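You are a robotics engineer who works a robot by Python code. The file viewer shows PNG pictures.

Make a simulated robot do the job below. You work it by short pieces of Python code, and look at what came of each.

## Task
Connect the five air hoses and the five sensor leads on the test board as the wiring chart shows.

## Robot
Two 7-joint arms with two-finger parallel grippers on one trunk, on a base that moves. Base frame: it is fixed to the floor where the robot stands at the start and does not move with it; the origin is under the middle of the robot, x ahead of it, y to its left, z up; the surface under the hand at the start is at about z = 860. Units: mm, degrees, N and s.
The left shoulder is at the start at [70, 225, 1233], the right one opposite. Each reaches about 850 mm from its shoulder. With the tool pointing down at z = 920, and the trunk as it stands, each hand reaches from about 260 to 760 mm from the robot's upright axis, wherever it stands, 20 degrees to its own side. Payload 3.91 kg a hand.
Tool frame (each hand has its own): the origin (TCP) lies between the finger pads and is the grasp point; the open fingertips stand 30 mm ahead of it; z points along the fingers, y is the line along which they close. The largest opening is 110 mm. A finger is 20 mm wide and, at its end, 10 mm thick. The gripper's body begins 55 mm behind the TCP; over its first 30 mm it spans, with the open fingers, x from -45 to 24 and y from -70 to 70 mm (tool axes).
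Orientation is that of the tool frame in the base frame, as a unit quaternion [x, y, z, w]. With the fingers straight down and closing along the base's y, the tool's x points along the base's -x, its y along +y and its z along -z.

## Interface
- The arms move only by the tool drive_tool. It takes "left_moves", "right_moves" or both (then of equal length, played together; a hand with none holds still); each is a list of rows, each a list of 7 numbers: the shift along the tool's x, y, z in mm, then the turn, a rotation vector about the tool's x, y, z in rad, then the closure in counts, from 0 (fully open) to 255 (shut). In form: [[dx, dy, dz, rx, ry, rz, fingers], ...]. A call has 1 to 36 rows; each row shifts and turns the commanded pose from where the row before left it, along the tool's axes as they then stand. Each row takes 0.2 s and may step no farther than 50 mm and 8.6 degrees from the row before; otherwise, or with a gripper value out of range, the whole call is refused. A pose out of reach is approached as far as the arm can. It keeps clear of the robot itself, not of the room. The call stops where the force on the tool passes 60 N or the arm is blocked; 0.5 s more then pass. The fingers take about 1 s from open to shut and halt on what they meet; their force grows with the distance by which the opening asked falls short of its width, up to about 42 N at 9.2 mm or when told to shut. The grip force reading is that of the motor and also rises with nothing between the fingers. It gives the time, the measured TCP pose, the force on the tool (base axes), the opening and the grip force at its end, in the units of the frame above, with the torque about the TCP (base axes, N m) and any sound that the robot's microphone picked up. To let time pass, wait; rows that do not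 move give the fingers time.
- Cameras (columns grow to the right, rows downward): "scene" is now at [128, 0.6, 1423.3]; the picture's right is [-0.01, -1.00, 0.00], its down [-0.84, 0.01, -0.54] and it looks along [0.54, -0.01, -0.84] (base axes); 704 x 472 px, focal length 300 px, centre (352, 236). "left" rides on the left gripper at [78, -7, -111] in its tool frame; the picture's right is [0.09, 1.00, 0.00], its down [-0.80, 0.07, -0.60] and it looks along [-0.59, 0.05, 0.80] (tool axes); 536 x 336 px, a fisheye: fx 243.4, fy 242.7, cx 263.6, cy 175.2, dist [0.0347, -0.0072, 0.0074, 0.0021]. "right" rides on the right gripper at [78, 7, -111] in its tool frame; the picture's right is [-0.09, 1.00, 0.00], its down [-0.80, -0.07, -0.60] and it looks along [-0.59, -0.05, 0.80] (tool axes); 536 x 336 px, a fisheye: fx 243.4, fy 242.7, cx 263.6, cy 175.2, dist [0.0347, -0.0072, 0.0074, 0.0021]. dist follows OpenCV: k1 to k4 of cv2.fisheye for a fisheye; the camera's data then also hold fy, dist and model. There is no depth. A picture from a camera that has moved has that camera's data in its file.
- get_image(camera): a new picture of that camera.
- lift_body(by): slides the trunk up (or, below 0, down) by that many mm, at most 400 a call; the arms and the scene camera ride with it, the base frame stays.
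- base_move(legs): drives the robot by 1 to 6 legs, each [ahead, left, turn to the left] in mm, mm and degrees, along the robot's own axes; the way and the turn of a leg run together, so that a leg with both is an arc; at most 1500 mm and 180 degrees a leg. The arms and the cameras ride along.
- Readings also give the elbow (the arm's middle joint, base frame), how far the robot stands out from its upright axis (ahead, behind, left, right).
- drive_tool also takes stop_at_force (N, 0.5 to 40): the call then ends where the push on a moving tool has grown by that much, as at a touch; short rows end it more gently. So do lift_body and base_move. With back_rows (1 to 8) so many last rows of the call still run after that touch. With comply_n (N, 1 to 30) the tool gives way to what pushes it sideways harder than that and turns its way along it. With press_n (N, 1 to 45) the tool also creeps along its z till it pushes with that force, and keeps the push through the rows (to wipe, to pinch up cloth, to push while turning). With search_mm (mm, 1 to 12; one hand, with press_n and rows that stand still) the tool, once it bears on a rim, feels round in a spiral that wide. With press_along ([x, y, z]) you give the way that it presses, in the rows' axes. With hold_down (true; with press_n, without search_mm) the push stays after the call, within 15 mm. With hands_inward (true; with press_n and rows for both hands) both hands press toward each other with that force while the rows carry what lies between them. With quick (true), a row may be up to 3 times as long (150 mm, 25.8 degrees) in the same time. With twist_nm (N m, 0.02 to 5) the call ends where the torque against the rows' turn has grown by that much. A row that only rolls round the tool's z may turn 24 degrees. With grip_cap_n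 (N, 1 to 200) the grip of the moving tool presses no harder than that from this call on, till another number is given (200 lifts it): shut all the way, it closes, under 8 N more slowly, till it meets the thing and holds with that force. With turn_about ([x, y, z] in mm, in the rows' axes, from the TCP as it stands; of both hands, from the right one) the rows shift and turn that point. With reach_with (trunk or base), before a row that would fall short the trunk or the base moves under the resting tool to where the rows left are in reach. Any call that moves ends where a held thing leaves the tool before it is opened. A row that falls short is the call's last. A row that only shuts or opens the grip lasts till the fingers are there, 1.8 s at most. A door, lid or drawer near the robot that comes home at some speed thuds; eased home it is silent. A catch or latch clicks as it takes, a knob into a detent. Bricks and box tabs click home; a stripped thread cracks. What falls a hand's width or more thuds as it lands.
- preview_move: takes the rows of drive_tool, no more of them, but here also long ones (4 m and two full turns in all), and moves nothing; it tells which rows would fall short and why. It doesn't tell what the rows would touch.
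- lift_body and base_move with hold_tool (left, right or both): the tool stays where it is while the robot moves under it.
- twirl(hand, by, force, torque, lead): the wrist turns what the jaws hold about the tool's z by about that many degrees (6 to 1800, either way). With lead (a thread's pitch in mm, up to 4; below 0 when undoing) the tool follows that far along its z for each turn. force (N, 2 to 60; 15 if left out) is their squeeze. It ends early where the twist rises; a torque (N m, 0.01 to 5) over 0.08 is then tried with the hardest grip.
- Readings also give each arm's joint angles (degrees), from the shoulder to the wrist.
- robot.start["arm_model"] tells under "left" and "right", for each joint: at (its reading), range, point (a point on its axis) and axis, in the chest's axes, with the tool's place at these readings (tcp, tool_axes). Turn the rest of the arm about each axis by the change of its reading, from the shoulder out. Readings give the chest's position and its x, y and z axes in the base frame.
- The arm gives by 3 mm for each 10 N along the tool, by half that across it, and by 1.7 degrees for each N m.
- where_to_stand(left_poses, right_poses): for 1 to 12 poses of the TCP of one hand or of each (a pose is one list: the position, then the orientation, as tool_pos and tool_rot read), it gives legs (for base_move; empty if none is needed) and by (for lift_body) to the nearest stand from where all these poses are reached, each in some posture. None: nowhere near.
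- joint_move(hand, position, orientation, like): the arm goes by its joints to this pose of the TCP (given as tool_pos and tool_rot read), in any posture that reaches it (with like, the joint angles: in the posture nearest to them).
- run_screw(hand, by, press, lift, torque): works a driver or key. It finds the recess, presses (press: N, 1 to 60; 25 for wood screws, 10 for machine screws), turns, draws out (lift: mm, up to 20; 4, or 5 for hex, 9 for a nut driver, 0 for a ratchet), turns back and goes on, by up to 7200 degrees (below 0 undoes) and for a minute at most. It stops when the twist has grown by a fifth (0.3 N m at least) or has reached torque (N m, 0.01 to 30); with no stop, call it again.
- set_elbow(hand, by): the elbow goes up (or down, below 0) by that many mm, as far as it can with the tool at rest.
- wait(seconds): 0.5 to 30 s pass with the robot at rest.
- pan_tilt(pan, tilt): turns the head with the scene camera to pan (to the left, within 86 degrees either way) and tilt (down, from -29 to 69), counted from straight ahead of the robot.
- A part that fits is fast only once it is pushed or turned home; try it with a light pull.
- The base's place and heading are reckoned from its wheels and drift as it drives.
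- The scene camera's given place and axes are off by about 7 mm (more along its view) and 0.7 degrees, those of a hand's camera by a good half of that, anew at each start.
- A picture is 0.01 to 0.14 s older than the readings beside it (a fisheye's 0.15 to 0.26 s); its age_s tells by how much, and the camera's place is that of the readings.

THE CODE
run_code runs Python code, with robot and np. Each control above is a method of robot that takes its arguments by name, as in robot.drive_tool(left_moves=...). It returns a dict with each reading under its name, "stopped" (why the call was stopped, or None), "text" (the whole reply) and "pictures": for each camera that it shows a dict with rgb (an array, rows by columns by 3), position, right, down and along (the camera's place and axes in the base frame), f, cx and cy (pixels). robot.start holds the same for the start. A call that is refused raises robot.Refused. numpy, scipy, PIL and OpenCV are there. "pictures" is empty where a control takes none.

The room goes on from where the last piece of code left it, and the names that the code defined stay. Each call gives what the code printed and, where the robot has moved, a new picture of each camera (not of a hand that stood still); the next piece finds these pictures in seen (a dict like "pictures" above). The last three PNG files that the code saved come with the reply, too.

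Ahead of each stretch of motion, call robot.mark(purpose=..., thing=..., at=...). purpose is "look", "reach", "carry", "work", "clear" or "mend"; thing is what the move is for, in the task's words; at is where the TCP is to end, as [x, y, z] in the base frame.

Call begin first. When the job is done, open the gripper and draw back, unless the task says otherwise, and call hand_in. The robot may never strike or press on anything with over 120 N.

Request:
begin()

```text
The code runs in /workdir/runs/start0.
clock: 0.0
left_tool_pos: [368.5, 355.0, 1203.6]
left_tool_rot: [-0.001, 1.0, -0.001, 0.0]
left_ft_force: [-0.1, 0.1, 1.0]
left_wrist_torque: [0.0, 0.06, 0.01]
left_width: 109.9
left_gripper_force: 0.0
left_joint angles: [3.6, 136.4, 15.2, 115.1, -82.1, 49.1, 123.8]
left_elbow: [74.1, 427.8, 1455.9]
right_tool_pos: [305.2, -35.7, 1205.3]
right_tool_rot: [0.0, 1.0, -0.001, -0.001]
right_ft_force: [0.1, -0.3, 0.8]
right_wrist_torque: [-0.03, 0.0, -0.01]
right_width: 110.0
right_gripper_force: 0.0
right_joint angles: [140.3, 24.3, -89.9, 119.7, -83.6, 50.0, -171.6]
right_elbow: [250.2, -328.8, 1447.6]
trunk travel left (down, up): [-728.0, 212.0]
robot x, y, heading: [-0.3, -0.2, -0.1]
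stands out: [421.0, 265.0, 510.0, 386.0]
chest position: [3.0, 1.1, 1232.9]
chest axes: [[1.0, 0.0, -0.0028], [0.0, 1.0, -0.0011], [0.0028, 0.0011, 1.0]]
head pan, tilt: [-0.8, 57.2]
at 0 s; pictures: scene, right, left
```

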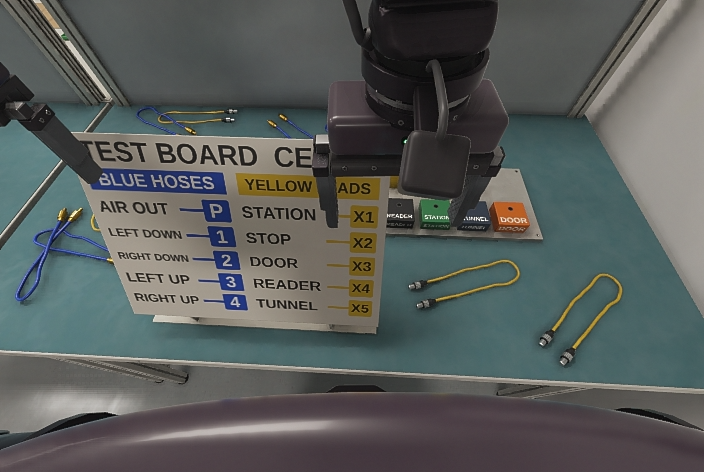

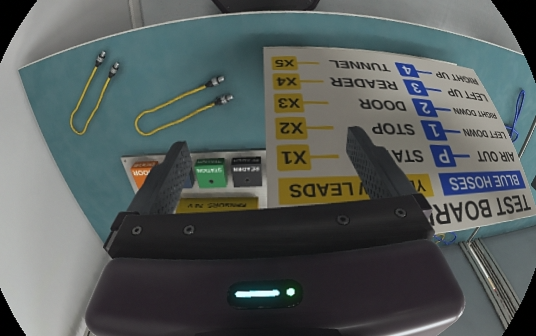

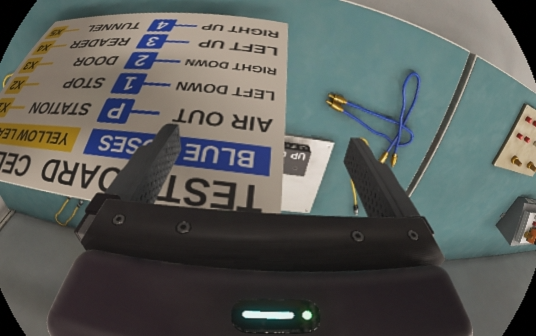

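```python
import cv2, os
from PIL import Image
s=robot.start
for k,v in s.items():
    if k not in('pictures','text'): print(k, v)
for k,p in s['pictures'].items():
    print(k,{a:b for a,b in p.items() if a!='rgb'})
def save(p,name,sc=2,crop=None):
    im=p['rgb'] if isinstance(p,dict) else p
    if crop: im=im[crop[1]:crop[3],crop[0]:crop[2]]
    im=cv2.resize(im,None,fx=sc,fy=sc,interpolation=cv2.INTER_CUBIC)
    Image.fromarray(im).save(name)
save(s['pictures']['scene'],'a.png',2)
save(s['pictures']['left'],'b.png',2.5)
save(s['pictures']['right'],'c.png',2.5)
print([m for m in dir(robot) if not m.startswith('_')])
```

```text
stopped None
clock 0.0
left_tool_pos [368.5, 355.0, 1203.6]
left_tool_rot [-0.001, 1.0, -0.001, 0.0]
left_ft_force [-0.1, 0.1, 1.0]
left_wrist_torque [0.0, 0.06, 0.01]
left_width 109.9
left_gripper_force 0.0
left_joint angles [3.6, 136.4, 15.2, 115.1, -82.1, 49.1, 123.8]
left_elbow [74.1, 427.8, 1455.9]
right_tool_pos [305.2, -35.7, 1205.3]
right_tool_rot [0.0, 1.0, -0.001, -0.001]
right_ft_force [0.1, -0.3, 0.8]
right_wrist_torque [-0.03, 0.0, -0.01]
right_width 110.0
right_gripper_force 0.0
right_joint angles [140.3, 24.3, -89.9, 119.7, -83.6, 50.0, -171.6]
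right_elbow [250.2, -328.8, 1447.6]
trunk travel left (down, up) [-728.0, 212.0]
robot x, y, heading [-0.3, -0.2, -0.1]
stands out [421.0, 265.0, 510.0, 386.0]
chest position [3.0, 1.1, 1232.9]
chest axes [[1.0, 0.0, -0.0028], [0.0, 1.0, -0.0011], [0.0028, 0.0011, 1.0]]
head pan, tilt [-0.8, 57.2]
arm_model {'left': {'at': [3.62, 136.4, 15.16, 115.07, -82.11, 49.13, 123.75], 'range': [[-66.0, 170.0], [-23.0, 147.0], [-147.0, 147.0], [2.0, 144.0], [-84.0, 84.0], [-115.0, 115.0], [-172.0, 172.0]], 'point': [[66.6, 153.6, 0.6], [66.6, 223.6, 0.6], [62.3, 285.6, 65.7], [71.3, 426.4, 222.5], [329.8, 305.2, 213.1], [361.5, 352.4, 164.3], [361.8, 352.4, 109.3]], 'axis': [[0.0, -1.0, -0.0011], [0.9978, -0.0001, 0.0659], [0.0477, -0.6888, -0.7234], [0.3048, 0.6997, -0.6461], [-0.3599, -0.5435, -0.7584], [-0.8316, 0.5553, -0.0033], [-0.0046, -0.0009, 1.0]], 'slides': [False, False, False, False, False, False, False], 'tcp': [362.4, 352.5, -25.7], 'tool_axes': [[-1.0, -0.0003, -0.0046], [-0.0003, 1.0, 0.0009], [0.0046, 0.0009, -1.0]]}, 'right': {'at': [140.33, 24.3, -89.87, 119.7, -83.64, 49.97, -171.59], 'range': [[-66.0, 170.0], [-23.0, 147.0], [-147.0, 147.0], [2.0, 144.0], [-84.0, 84.0], [-115.0, 115.0], [-172.0, 172.0]], 'point': [[66.6, -156.4, 0.2], [66.6, -226.4, 0.1], [118.8, -263.5, 63.4], [245.8, -331.9, 217.3], [240.9, -46.3, 212.7], [298.0, -37.8, 164.7], [298.2, -37.7, 109.7]], 'axis': [[0.0, -1.0, -0.0011], [0.7715, 0.0007, -0.6363], [0.5799, -0.4124, 0.7026], [-0.772, -0.0027, 0.6356], [0.6326, 0.0932, 0.7688], [-0.1464, 0.9892, 0.0006], [0.0047, 0.0013, -1.0]], 'slides': [False, False, False, False, False, False, False], 'tcp': [298.8, -37.6, -25.3], 'tool_axes': [[-1.0, -0.0001, -0.0047], [-0.0001, 1.0, 0.0013], [0.0047, 0.0013, -1.0]]}}
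scene {'position': array([1.2800e+02, 6.0000e-01, 1.4233e+03]), 'right': array([-0.0138, -0.9999,  0.0012]), 'down': array([-0.8424,  0.011 , -0.5388]), 'along': array([ 0.5387, -0.0084, -0.8424]), 'f': 300.3, 'cx': 352.0, 'cy': 236.0, 'age_s': 0.038}
right {'position': array([ 228. ,  -27.9, 1318.4]), 'right': array([ 8.740e-02,  9.961e-01, -1.000e-04]), 'down': array([ 0.8014, -0.0703,  0.5939]), 'along': array([ 0.5917, -0.0518, -0.8046]), 'f': 243.4, 'cx': 263.6, 'cy': 175.2, 'fy': 242.7, 'dist': array([ 0.0347, -0.0072,  0.0074,  0.0021]), 'model': 'fisheye', 'age_s': 0.233}
left {'position': array([ 290.2,  347.4, 1314.6]), 'right': array([-0.089 ,  0.996 , -0.0012]), 'down': array([0.8016, 0.0723, 0.5935]), 'along': array([ 0.5912,  0.0518, -0.8048]), 'f': 243.4, 'cx': 263.6, 'cy': 175.2, 'fy': 242.7, 'dist': array([ 0.0347, -0.0072,  0.0074,  0.0021]), 'model': 'fisheye', 'age_s': 0.179}
['Refused', 'start']
at 0 s; pictures: a.png, b.png, c.png
```

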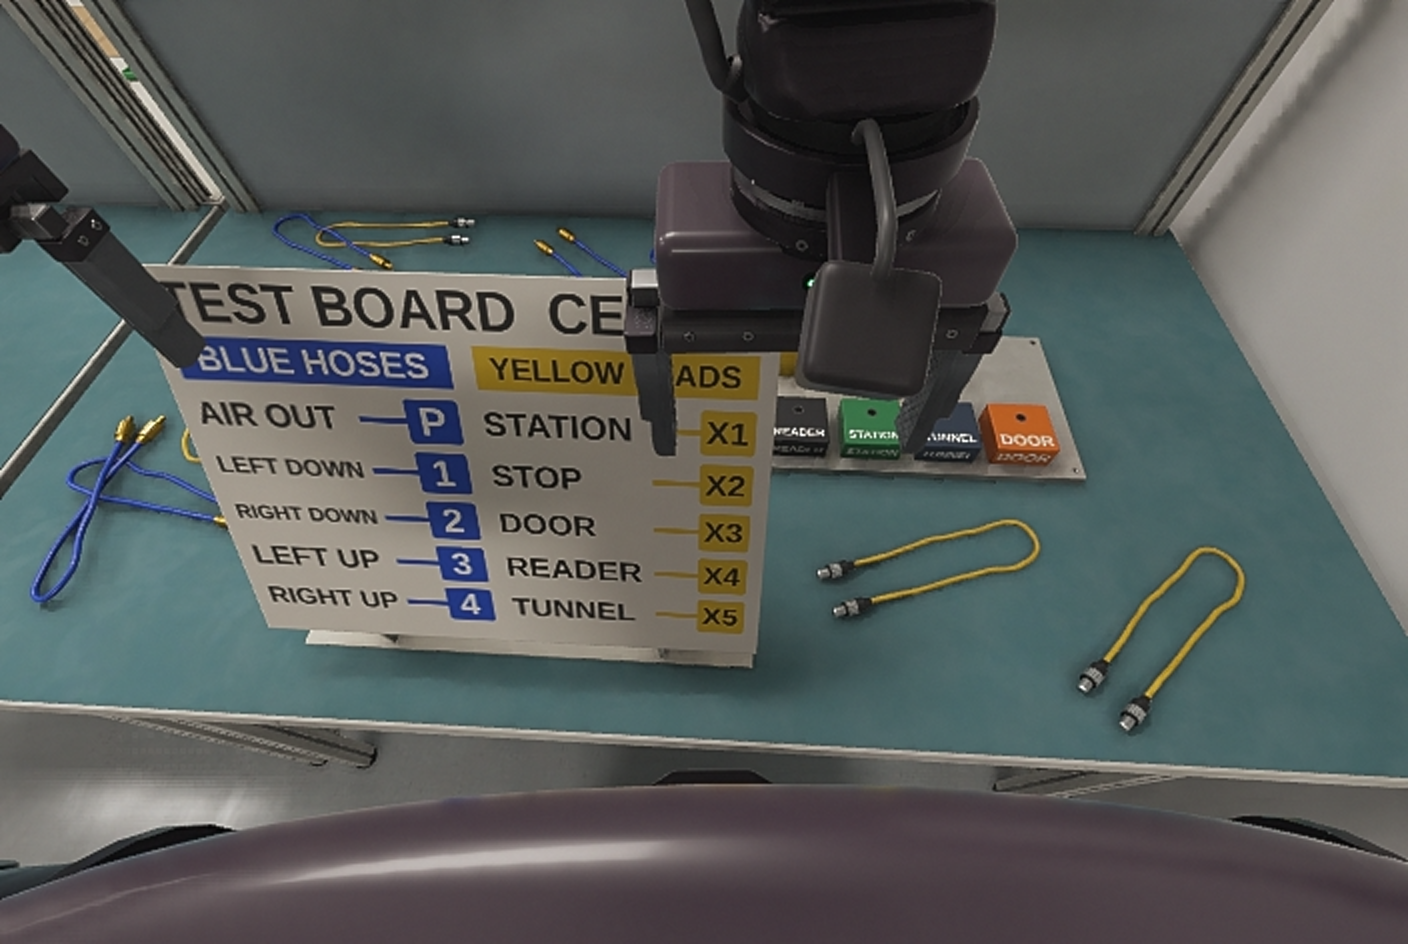

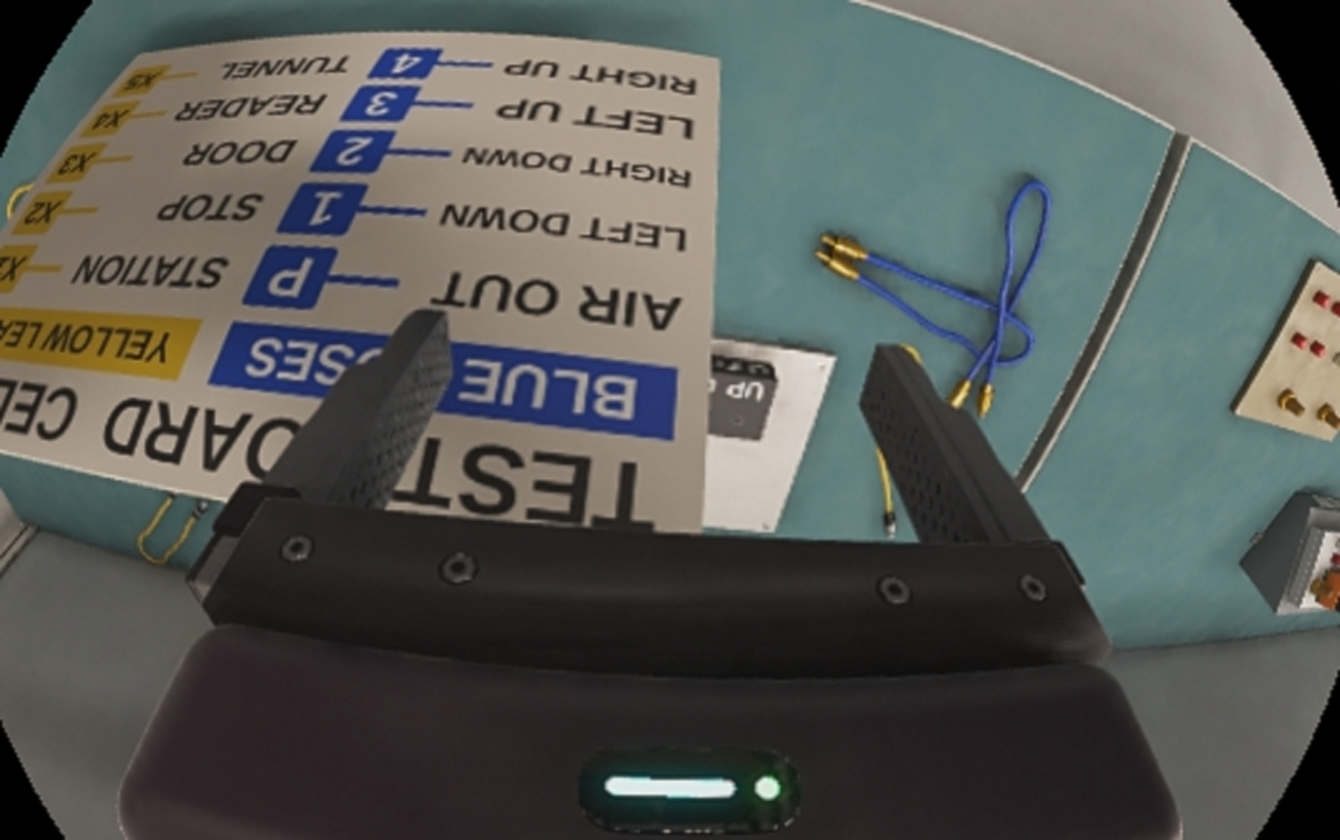

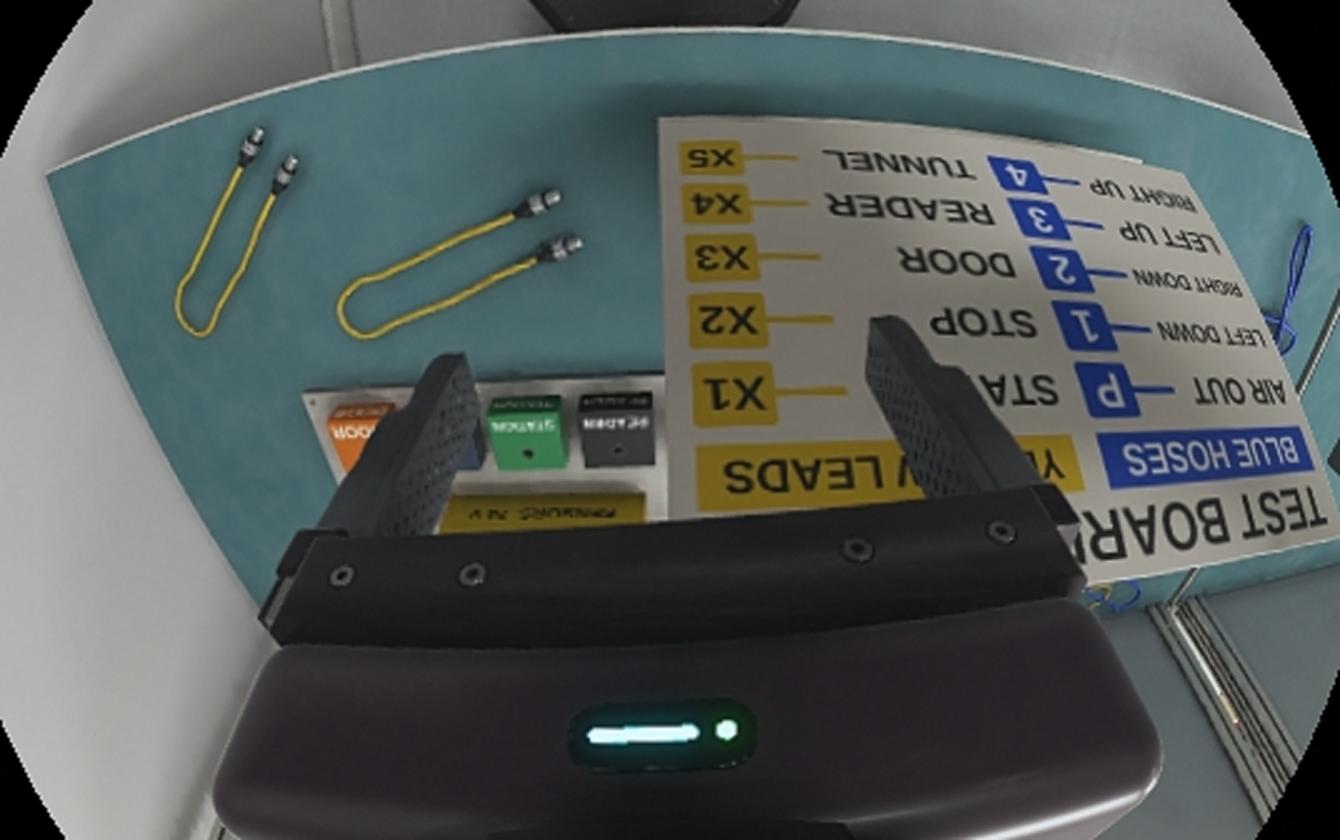

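```python
from scipy.spatial.transform import Rotation as Rot
np.set_printoptions(precision=1,suppress=True,linewidth=160)
def ray(p,u,v):
    if p.get('model')=='fisheye':
        K=np.array([[p['f'],0,p['cx']],[0,p['fy'],p['cy']],[0,0,1.]])
        x=(u-p['cx'])/p['f']; y=(v-p['cy'])/p['fy']
        td=np.hypot(x,y); k=p['dist']; t=td
        for _ in range(20):
            f=t*(1+k[0]*t**2+k[1]*t**4+k[2]*t**6+k[3]*t**8)-td
            df=1+3*k[0]*t**2+5*k[1]*t**4+7*k[2]*t**6+9*k[3]*t**8
            t-=f/df
        s_=np.sin(t)/max(td,1e-9)
        d=x*s_*p['right']+y*s_*p['down']+np.cos(t)*p['along']
    else:
        d=(u-p['cx'])/p['f']*p['right']+(v-p['cy'])/p['f']*p['down']+p['along']
    return np.array(p['position'],float),d/np.linalg.norm(d)
def proj(p,X):
    X=np.asarray(X,float); d=X-p['position']
    x,y,z=d@p['right'],d@p['down'],d@p['along']
    if p.get('model')=='fisheye':
        r=np.hypot(x,y); t=np.arctan2(r,z); k=p['dist']
        td=t*(1+k[0]*t**2+k[1]*t**4+k[2]*t**6+k[3]*t**8)
        r=np.maximum(r,1e-9)
        return np.stack([p['cx']+p['f']*td*x/r,p['cy']+p['fy']*td*y/r],-1)
    return np.stack([p['cx']+p['f']*x/z,p['cy']+p['f']*y/z],-1)
def onz(p,u,v,z):
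    o,d=ray(p,u,v); return o+d*(z-o[2])/d[2]
def tri(*obs):
    A=np.zeros((3,3));b=np.zeros(3);R=[]
    for p,u,v in obs:
        o,d=ray(p,u,v);M=np.eye(3)-np.outer(d,d);A+=M;b+=M@o;R.append((o,M))
    X=np.linalg.solve(A,b)
    return X,[round(float(np.linalg.norm(M@(X-o))),1) for o,M in R]
S0,L0,R0=[s['pictures'][k] for k in('scene','left','right')]
print('chart bottom right',tri((S0,756/2,651/2),(R0,657/2.5,117/2.5)))
print('chart bottom left',tri((S0,268/2,627/2),(R0,1185/2.5,173/2.5),(L0,720/2.5,58/2.5)))
print('P',tri((S0,433/2,423/2),(R0,1105/2.5,390/2.5),(L0,288/2.5,278/2.5)))
print('X1',tri((S0,728/2,434/2),(R0,733/2.5,394/2.5)))
print('4',tri((S0,471/2,604/2),(R0,1018/2.5,175/2.5),(L0,405/2.5,64/2.5)))
print('plug',tri((S0,833/2,571/2),(R0,565/2.5,245/2.5)))
print('plug',tri((S0,1133/2,715/2),(R0,251/2.5,146/2.5)))
print('board corner',tri((S0,1085/2,477/2),(R0,303/2.5,391/2.5)))
print('station hole',tri((S0,870/2,412/2),(R0,528/2.5,454/2.5)))
print('reader hole',tri((S0,797/2,410/2),(R0,618/2.5,450/2.5)))
for n,uv in dict(tbl_fl=(0,703),tbl_fr=(1400,778),back_l=(225,210),back_r=(1170,232),stand_l=(306,643),stand_r=(753,666),brd_br=(1040,338),hose=(125,430),hose_b=(380,262),hose_b2=(545,247),lead_b=(462,223)).items():
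    print(n,onz(S0,uv[0]/2,uv[1]/2,860))
print('board L', onz(L0,836/2.5,355/2.5,865), onz(L0,773/2.5,532/2.5,865))
```

```text
chart bottom right (array([267.4, -38. , 943.9]), [5.8, 5.8])
chart bottom left (array([297. , 381.2, 915.7]), [7.6, 4.2, 5.2])
P (array([ 385.8,  190.6, 1087.4]), [3.9, 3.3, 1.6])
X1 (array([ 333.3,  -14.6, 1148.3]), [3.6, 3.6])
4 (array([305.1, 196.4, 946.8]), [6.3, 4.9, 3.7])
plug (array([ 356.6, -116.2,  895.4]), [9.4, 9.4])
plug (array([ 243.3, -441.3,  762.6]), [5.1, 5.1])
board corner (array([ 576.2, -549.8,  688.2]), [7.2, 7.2])
station hole (array([ 408.9, -119.8, 1071.8]), [8.5, 8.5])
reader hole (array([ 355.2,  -56.2, 1143.7]), [4.8, 4.8])
tbl_fl [251.7 626.5 860. ]
tbl_fr [ 175.2 -585.9  860. ]
back_l [977.3 726.8 860. ]
back_r [ 905.8 -708.8  860. ]
stand_l [302.1 372.1 860. ]
stand_r [275.1 -47.3 860. ]
brd_br [ 689.3 -444.6  860. ]
hose [555. 668. 860.]
hose_b [851.4 454.2 860. ]
hose_b2 [882.1 222.3 860. ]
lead_b [940.4 355.2 860. ]
board L [518.5 519.7 865. ] [733.  507.4 865. ]
at 0 s; pictures: none, as the robot has not moved
```

```python
import time
def show(r,keys=None):
    for k,v in r.items():
        if k in('pictures','text','arm_model'): continue
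        if keys is None or any(x in k for x in keys): print(k,v)
robot.mark(purpose="look",thing="test board",at=[305,-36,1405])
r=robot.lift_body(by=200)
show(r)
```

```text
stopped None
clock 3.0
left_tool_pos [369.9, 356.8, 1403.4]
left_tool_rot [-0.001, 1.0, -0.002, -0.001]
left_ft_force [0.2, -0.4, 0.8]
left_wrist_torque [-0.01, 0.01, 0.03]
left_width 109.9
left_gripper_force 0.2
left_joint angles [3.5, 136.6, 15.2, 114.8, -82.4, 49.4, 123.4]
left_elbow [77.8, 426.8, 1652.2]
right_tool_pos [306.4, -34.3, 1403.3]
right_tool_rot [0.0, 1.0, -0.001, -0.001]
right_ft_force [0.3, -0.3, -0.1]
right_wrist_torque [-0.03, -0.02, 0.02]
right_width 110.0
right_gripper_force 0.0
right_joint angles [140.5, 24.2, -89.9, 119.5, -83.8, 50.2, -171.7]
right_elbow [248.3, -328.4, 1647.1]
trunk travel left (down, up) [-928.0, 12.0]
robot x, y, heading [-0.3, -0.2, -0.1]
stands out [422.0, 265.0, 509.0, 385.0]
chest position [3.6, 2.0, 1430.6]
chest axes [[1.0, 0.0, -0.003], [0.0, 1.0, -0.0013], [0.003, 0.0013, 1.0]]
head pan, tilt [-0.8, 57.2]
at 3 s; pictures: scene, right, left
```

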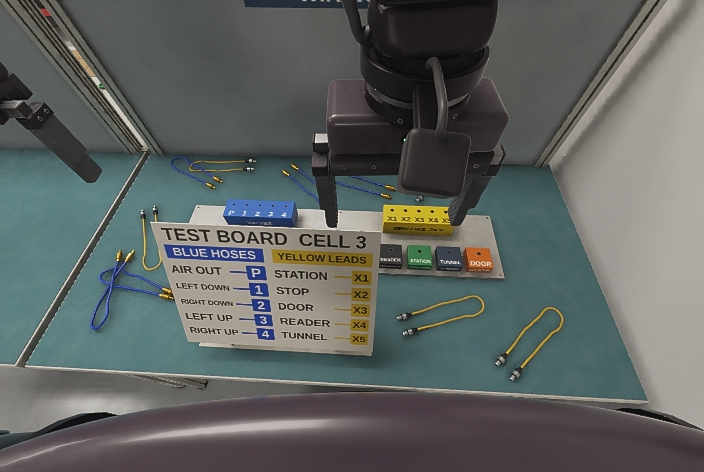

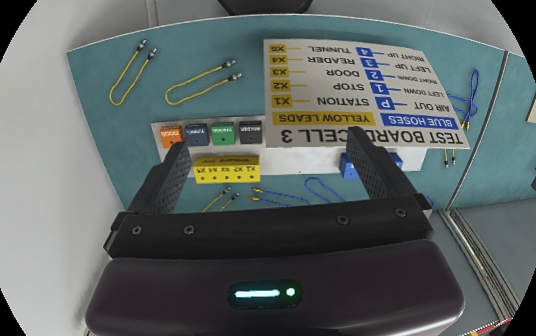

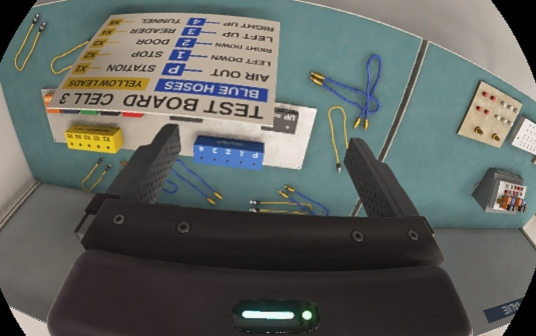

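```python
S1,L1,R1=seen['scene'],seen['left'],seen['right']
save(S1,'a.png',3,(60,130,600,400))
save(L1,'b.png',3.5,(0,0,420,230))
save(R1,'c.png',3.5,(80,20,500,230))
```

```text
at 3 s; pictures: a.png, b.png, c.png
```

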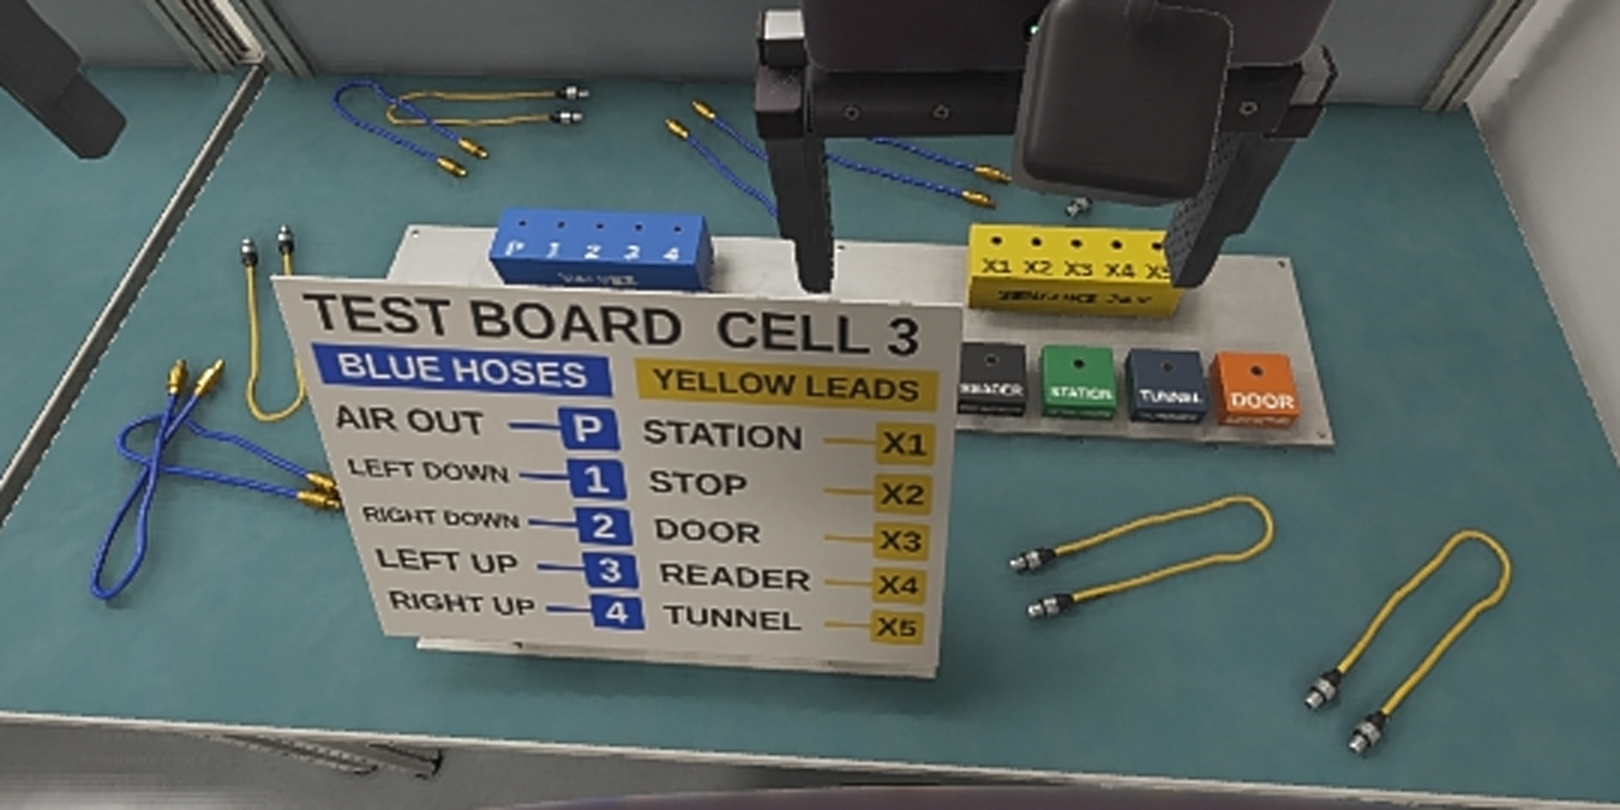

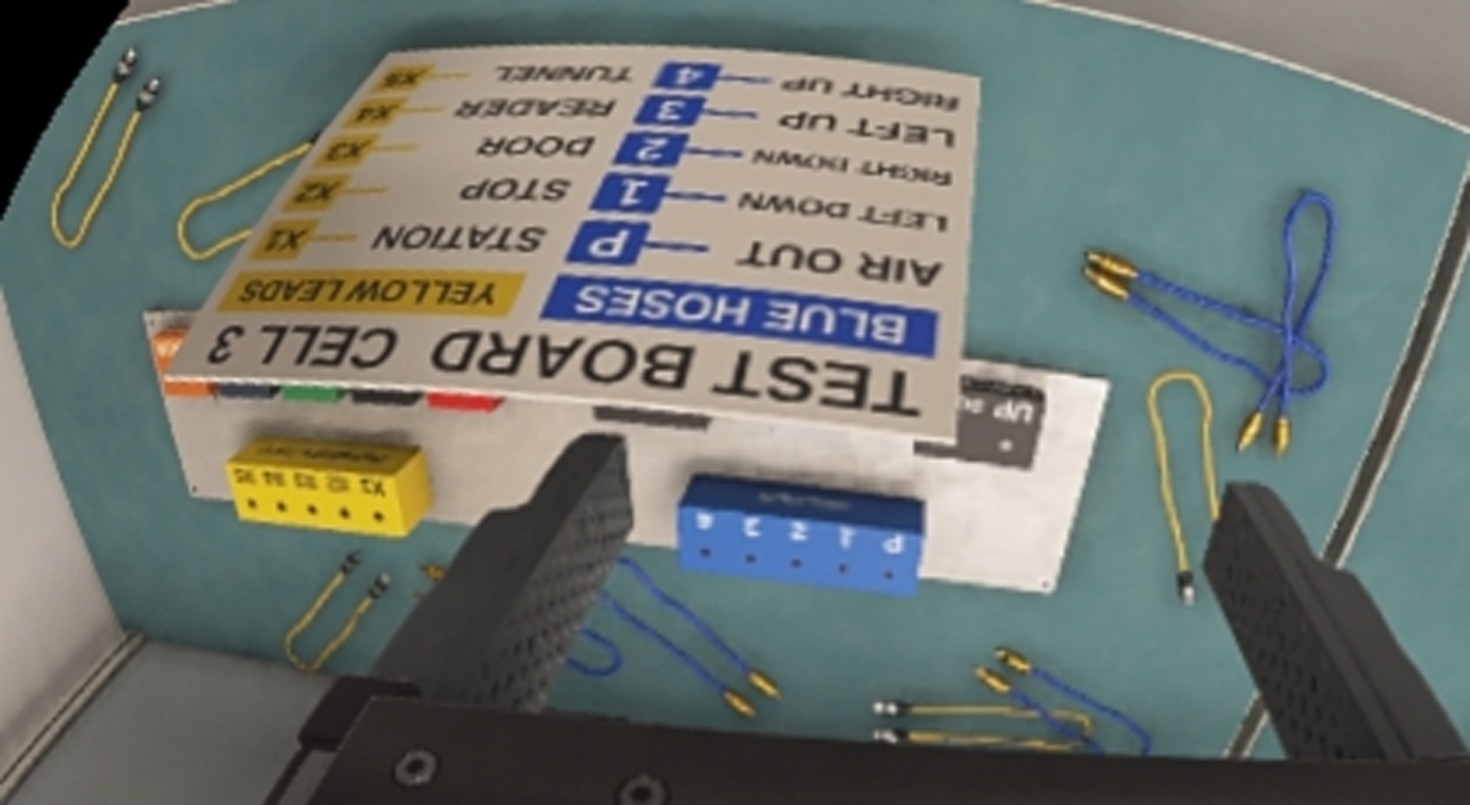

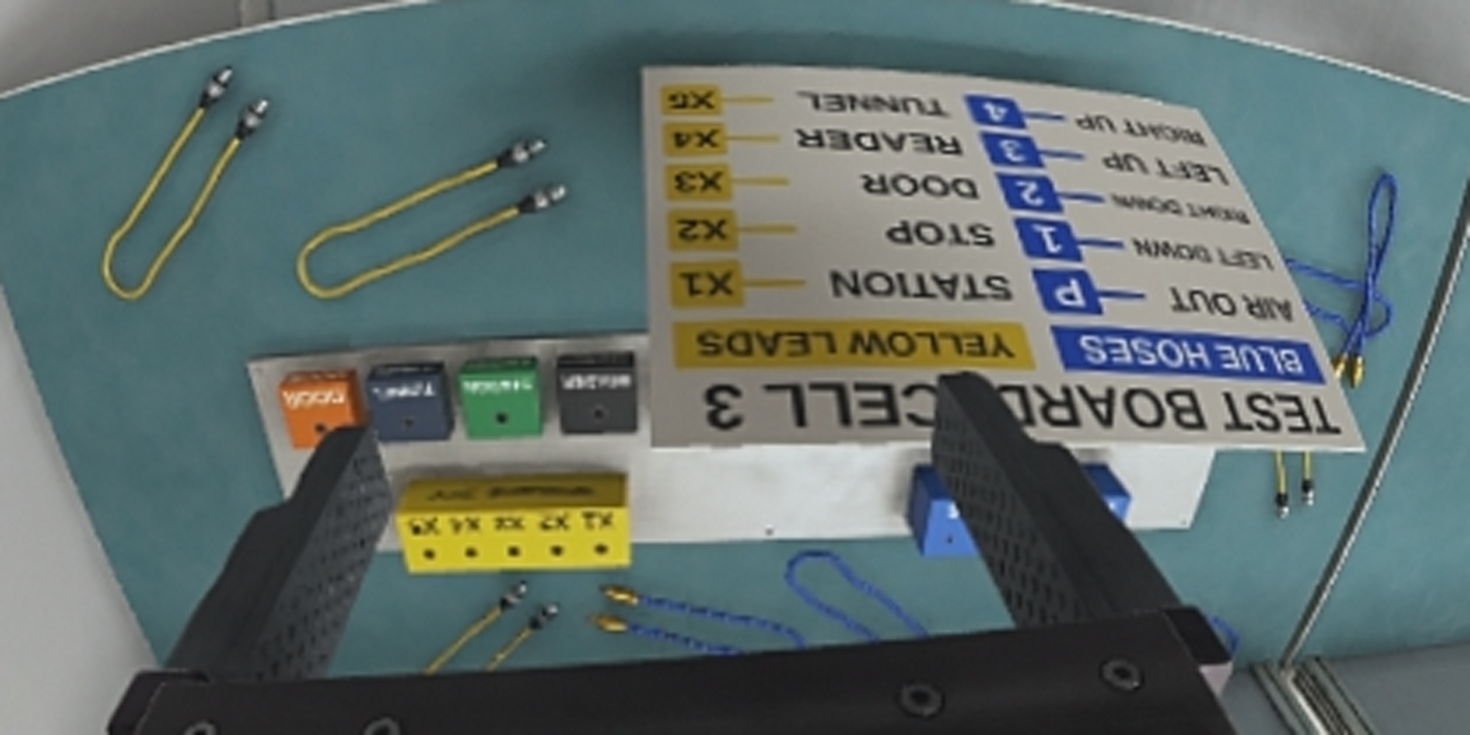

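```python
def cv(p,x0,y0,sc): return lambda u,v:(p,x0+(u+.5)/sc-.5,y0+(v+.5)/sc-.5)
a=cv(S1,60,130,3);b=cv(L1,0,0,3.5);c=cv(R1,80,20,3.5)
T=dict(
cTL=(a(273,276),b(953,441),c(1364,450)),
cTR=(a(965,306),b(163,377),c(652,447)),
cBL=(a(385,635),b(981,76),c(1198,109)),
cBR=(a(938,663),b(390,53),c(642,67)),
X1=(a(996,240),b(378,517),c(601,549)),
X2=(a(1036,242),b(345,514),c(557,551)),
X3=(a(1076,243),b(313,510),c(514,552)),
X4=(a(1117,245),b(282,507),c(471,553)),
X5=(a(1157,246),b(252,504),c(429,554)),
P=(a(522,223),b(889,575)),
V1=(a(561,224),b(843,569)),
V2=(a(600,226),b(797,563)),
V3=(a(639,228),b(751,558)),
V4=(a(678,229),b(706,552),c(951,539)),
bFR=(a(1333,447),b(144,312),c(248,357)),
bBL=(a(409,226),b(1055,591),c(1190,528)),
bBR=(a(1291,258),b(191,499)),
p1=(a(1322,691),b(149,95),c(254,117)),
p2=(a(1366,733),b(126,67),c(217,87)),
p3=(a(249,251),c(1306,492)),
p4=(a(286,239),b(1186,586),c(1283,503)),
h1=(a(177,378),b(1282,436)),
h2=(a(452,167),b(1012,660)),
h3=(a(677,129),b(763,683)),
reader=(a(991,360),c(599,412)),
)
for k,v in T.items(): print(k,*tri(*v))
for k,v in dict(reader=a(991,360),station=a(1078,363),tunnel=a(1167,367),door=a(1257,371)).items(): print(k,onz(*v,900))
```

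```text
cTL [ 452.6  374.1 1167. ] [6.1, 2.5, 3.9]
cTR [ 422.9  -49.1 1173.8] [6.8, 1.3, 6.2]
cBL [299.2 383.4 905.3] [7.3, 5.5, 3.2]
cBR [273.5 -41.1 909.5] [7.0, 3.7, 5.3]
X1 [ 660.4 -113.6  927.6] [8.6, 1.7, 7.8]
X2 [ 659.7 -152.5  925.9] [8.6, 1.6, 8.0]
X3 [ 657.5 -190.7  925.8] [8.9, 2.1, 8.3]
X4 [ 655.8 -230.   924.9] [9.2, 1.8, 8.8]
X5 [ 653.1 -268.2  925.8] [9.0, 1.9, 8.8]
P [706.4 353.3 901.2] [2.8, 2.8]
V1 [703.5 313.1 902. ] [3.1, 3.1]
V2 [700.3 273.1 902.3] [3.0, 3.0]
V3 [697.4 233.1 902.9] [2.5, 2.5]
V4 [679.8 197.2 923.7] [9.6, 2.7, 7.4]
bFR [ 470.1 -413.6  861.6] [8.8, 1.5, 9.3]
bBL [741.8 508.8 854. ] [11.2, 4.5, 7.2]
bBR [ 696.8 -450.8  844.4] [0.4, 0.4]
p1 [ 264.  -349.6  855.8] [7.4, 2.4, 9.0]
p2 [ 232.9 -376.   855.1] [7.0, 2.4, 8.7]
p3 [643.9 581.7 941.3] [2.6, 2.6]
p4 [722.1 635.2 854.2] [12.6, 4.7, 8.3]
h1 [572.8 703.6 820.7] [6.4, 6.4]
h2 [854.  489.8 823.8] [2.6, 2.6]
h3 [899.3 228.2 836.9] [2.5, 2.5]
reader [ 467.9  -84.6 1039.1] [6.1, 6.1]
reader [ 543.7 -110.8  900. ]
station [ 539.5 -190.8  900. ]
tunnel [ 534.2 -272.1  900. ]
door [ 528.9 -353.9  900. ]
at 3 s; pictures: none, as the robot has not moved
```

```python
AM=s['arm_model']
def chestT(r):
    return np.array(r['chest position'],float),np.array(r['chest axes'],float).T
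def rotm(ax,a):
    ax=np.asarray(ax,float);ax=ax/np.linalg.norm(ax)
    K=np.array([[0,-ax[2],ax[1]],[ax[2],0,-ax[0]],[-ax[1],ax[0],0]])
    return np.eye(3)+np.sin(a)*K+(1-np.cos(a))*K@K
def fk(h,q,ch):
    m=AM[h];R=ch[1].copy();t=ch[0].copy();pts=[];axs=[];Rs=[]
    for i in range(7):
        p=np.array(m['point'][i]);ax=np.array(m['axis'][i])
        pts.append(R@p+t);axs.append(R@ax)
        Ri=rotm(ax,np.radians(q[i]-m['at'][i]))
        t=t+R@(p-Ri@p);R=R@Ri;Rs.append(R)
    return R@np.array(m['tcp'])+t,R@np.array(m['tool_axes']).T,np.array(pts),np.array(axs)
for h in('left','right'):
    p,Rm,pts,axs=fk(h,r[h+'_joint angles'],chestT(r));print(p,r[h+'_tool_pos'],pts[3],r[h+'_elbow'])
    p,Rm,pts,axs=fk(h,[0]*7,(np.zeros(3),np.eye(3)));print(p,pts,np.round(axs,2).tolist(),np.round(Rm,2).tolist())
pv=robot.preview_move(left_moves=[[-200,0,0,0,0,0,0]])
print(pv)
pv=robot.preview_move(left_moves=[[-550,0,500,0,0,0,0]])
print(pv)
print(robot.where_to_stand(left_poses=[[930,330,890,0,1,0,0]]))
print(robot.where_to_stand(right_poses=[[900,200,890,0,1,0,0]]))
```

```text
[ 365.6  354.8 1404.4] [369.9, 356.8, 1403.4] [  76.   427.9 1653. ] [77.8, 426.8, 1652.2]
[  68.9  224.6 -849.3] [[  66.6  153.6    0.6]
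 [  66.6  223.6    0.6]
 [  66.8  223.7  -89.4]
 [  87.4  224.  -299.3]
 [  68.2  224.3 -584.3]
 [  68.4  224.3 -659.3]
 [  68.5  224.5 -714.3]] [[0.0, -1.0, -0.0], [1.0, -0.0, 0.0], [-0.0, -0.0, 1.0], [-0.0, -1.0, -0.0], [1.0, -0.0, 0.0], [-0.0, -1.0, -0.0], [-0.0, -0.0, 1.0]] [[-1.0, 0.0, 0.0], [0.0, 1.0, 0.0], [-0.0, 0.0, -1.0]]
[ 302.2  -35.6 1405.6] [306.4, -34.3, 1403.3] [ 249.5 -329.1 1648.3] [248.3, -328.4, 1647.1]
[  68.9 -225.7 -849.9] [[  66.6 -156.4    0.2]
 [  66.6 -226.4    0.1]
 [  66.9 -226.3  -89.9]
 [  87.4 -226.  -299.8]
 [  68.2 -225.8 -584.9]
 [  68.4 -225.8 -659.9]
 [  68.6 -225.8 -714.9]] [[0.0, -1.0, -0.0], [-1.0, 0.0, -0.0], [0.0, 0.0, -1.0], [0.0, -1.0, -0.0], [-1.0, -0.0, -0.0], [0.0, -1.0, -0.0], [0.0, 0.0, -1.0]] [[-1.0, -0.0, 0.0], [-0.0, 1.0, 0.0], [-0.0, 0.0, -1.0]]
{'stopped': None, 'text': 'left hand would fall short: row 1 (row 1: joint 2, 5 at its end (1 is at the shoulder); short by 59.0 mm and 0.0 degrees; another posture of the arm reaches the last pose; with reach_with the robot looks for a place from which the rows are in reach)', 'left hand would fall short': 'row 1 (row 1: joint 2, 5 at its end (1 is at the shoulder); short by 59.0 mm and 0.0 degrees; another posture of the arm reaches the last pose; with reach_with the robot looks for a place from which the rows are in reach)', 'pictures': {}}
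{'stopped': None, 'text': 'left hand would fall short: row 1 (row 1: joint 1, 2 at its end (1 is at the shoulder); short by 428.0 mm and 0.0 degrees; no clear posture reaches the last pose from here; it does with the base 300.0 mm ahead and 0.0 to the left and the trunk moved by -150.0; with reach_with the robot looks for a place from which the rows are in reach)', 'left hand would fall short': 'row 1 (row 1: joint 1, 2 at its end (1 is at the shoulder); short by 428.0 mm and 0.0 degrees; no clear posture reaches the last pose from here; it does with the base 300.0 mm ahead and 0.0 to the left and the trunk moved by -150.0; with reach_with the robot looks for a place from which the rows are in reach)', 'pictures': {}}
{'stopped': None, 'text': 'legs: [[150.0, 300.0, 0.0], [0.0, 0.0, -60.0]]\nby: -200.0', 'legs': [[150.0, 300.0, 0.0], [0.0, 0.0, -60.0]], 'by': -200.0, 'pictures': {}}
{'stopped': None, 'text': 'legs: [[150.0, 225.0, 0.0], [0.0, 0.0, 60.0]]\nby: -200.0', 'legs': [[150.0, 225.0, 0.0], [0.0, 0.0, 60.0]], 'by': -200.0, 'pictures': {}}
at 3 s; pictures: scene
```

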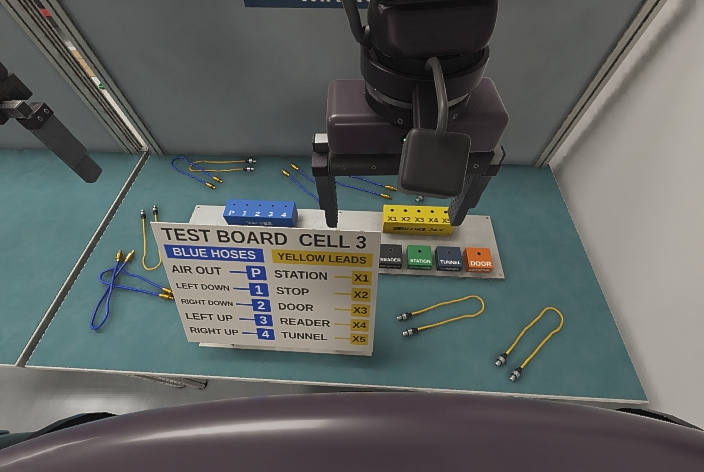

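```python
for x in (800,860,900,950,1000,1050,1100,1200):
    for y in (600,100):
        w=robot.where_to_stand(left_poses=[[x,y,900,0,1,0,0]]);print(x,y,w['text'].replace('\n',' '))
w=robot.where_to_stand(left_poses=[[800,400,900,0,1,0,0]],right_poses=[[800,0,900,0,1,0,0]]);print(w['text'])
w=robot.where_to_stand(left_poses=[[880,400,900,0,1,0,0]],right_poses=[[880,0,900,0,1,0,0]]);print(w['text'])
save(R1,'a.png',5,(170,0,400,50))
save(R0,'b.png',5,(170,0,400,50))
save(S0,'c.png',3,(0,330,704,472))
```

```text
800 600 legs: [[225.0, 300.0, 0.0], [0.0, 0.0, -15.0]] by: -100.0
800 100 legs: [[225.0, -225.0, 0.0]] by: -200.0
860 600 legs: [[225.0, 375.0, 0.0], [0.0, 0.0, -30.0]] by: -100.0
860 100 legs: [[150.0, -75.0, 0.0], [0.0, 0.0, -60.0]] by: -200.0
900 600 legs: [[225.0, 450.0, 0.0], [0.0, 0.0, -30.0]] by: -200.0
900 100 legs: [[150.0, -75.0, 0.0], [0.0, 0.0, -60.0]] by: -200.0
950 600 legs: [[225.0, 450.0, 0.0], [0.0, 0.0, -30.0]] by: -200.0
950 100 legs: [[150.0, -75.0, 0.0], [0.0, 0.0, -60.0]] by: -200.0
1000 600 legs: [[225.0, 450.0, 0.0], [0.0, 0.0, -30.0]] by: -200.0
1000 100 legs: None by: None
1050 600 legs: None by: None
1050 100 legs: None by: None
1100 600 legs: None by: None
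1100 100 legs: None by: None
1200 600 legs: None by: None
1200 100 legs: None by: None
legs: [[225.0, 150.0, 0.0]]
by: -100.0
legs: None
by: None
at 3 s; pictures: scene, a.png, b.png
```

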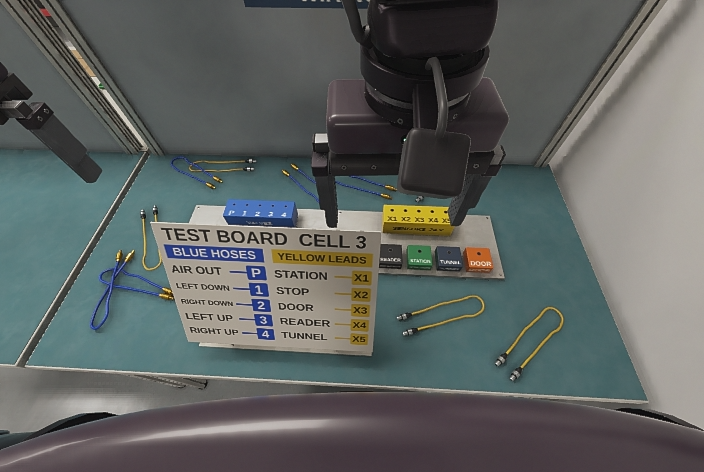

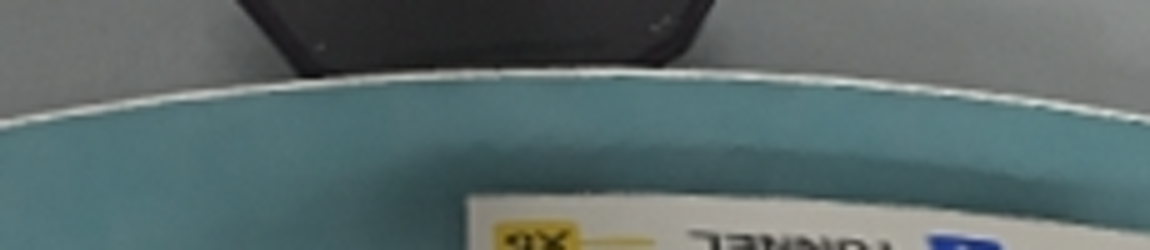

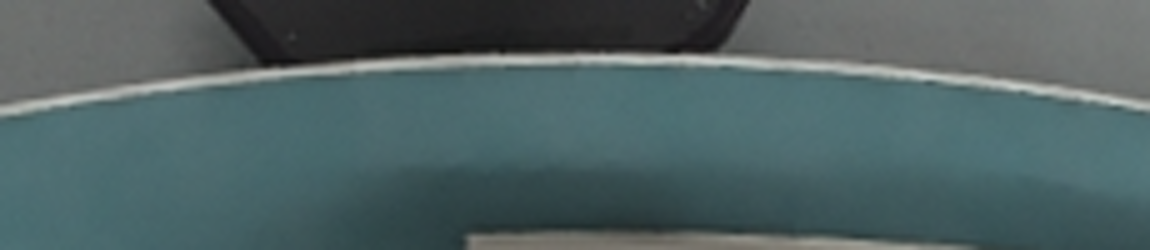

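```python
robot.mark(purpose="reach",thing="air hoses",at=[570,607,1403])
r=robot.base_move(legs=[[200,250,0]])
show(r)
```

```text
stopped None
clock 5.7
left_tool_pos [569.2, 607.4, 1402.4]
left_tool_rot [-0.002, 1.0, -0.002, -0.001]
left_ft_force [-0.2, 0.0, 0.8]
left_wrist_torque [-0.01, 0.02, 0.0]
left_width 109.9
left_gripper_force 0.1
left_joint angles [3.7, 136.6, 15.2, 114.9, -82.4, 49.4, 123.5]
left_elbow [273.8, 678.1, 1652.0]
right_tool_pos [507.9, 217.5, 1404.9]
right_tool_rot [0.0, 1.0, -0.002, -0.002]
right_ft_force [0.0, 0.5, 0.7]
right_wrist_torque [-0.01, -0.03, -0.01]
right_width 110.0
right_gripper_force 0.0
right_joint angles [140.6, 24.2, -89.9, 119.5, -83.9, 50.3, -171.9]
right_elbow [448.1, -78.9, 1649.0]
trunk travel left (down, up) [-926.0, 14.0]
robot x, y, heading [199.2, 250.9, 0.0]
stands out [423.0, 265.0, 511.0, 383.0]
chest position [204.8, 253.6, 1430.0]
chest axes [[1.0, 0.0009, -0.0041], [-0.0009, 1.0, -0.0024], [0.0041, 0.0024, 1.0]]
head pan, tilt [-0.8, 57.2]
at 6 s; pictures: scene, right, left
```

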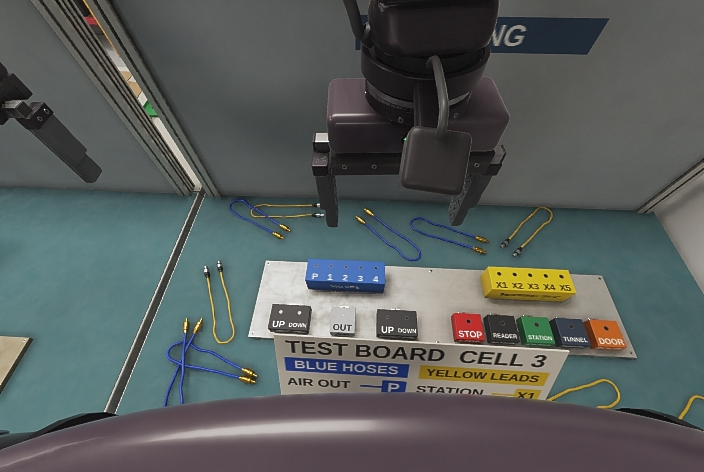

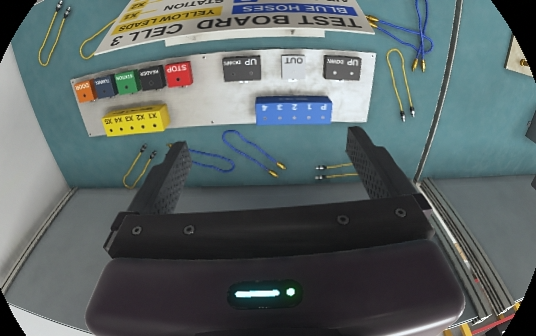

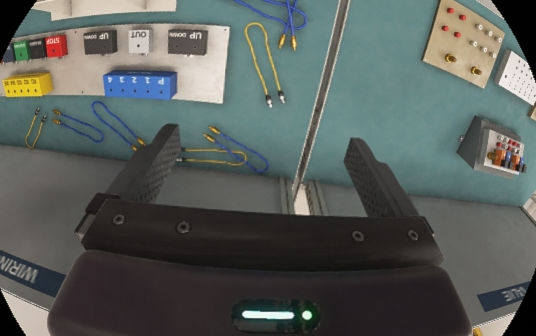

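```python
S2,L2,R2=seen['scene'],seen['left'],seen['right']; r2=r
save(S2,'a.png',5,(150,185,450,410))
save(L2,'b.png',4.5,(0,0,330,190))
save(R2,'c.png',4,(60,0,450,200))
```

```text
at 6 s; pictures: a.png, b.png, c.png
```

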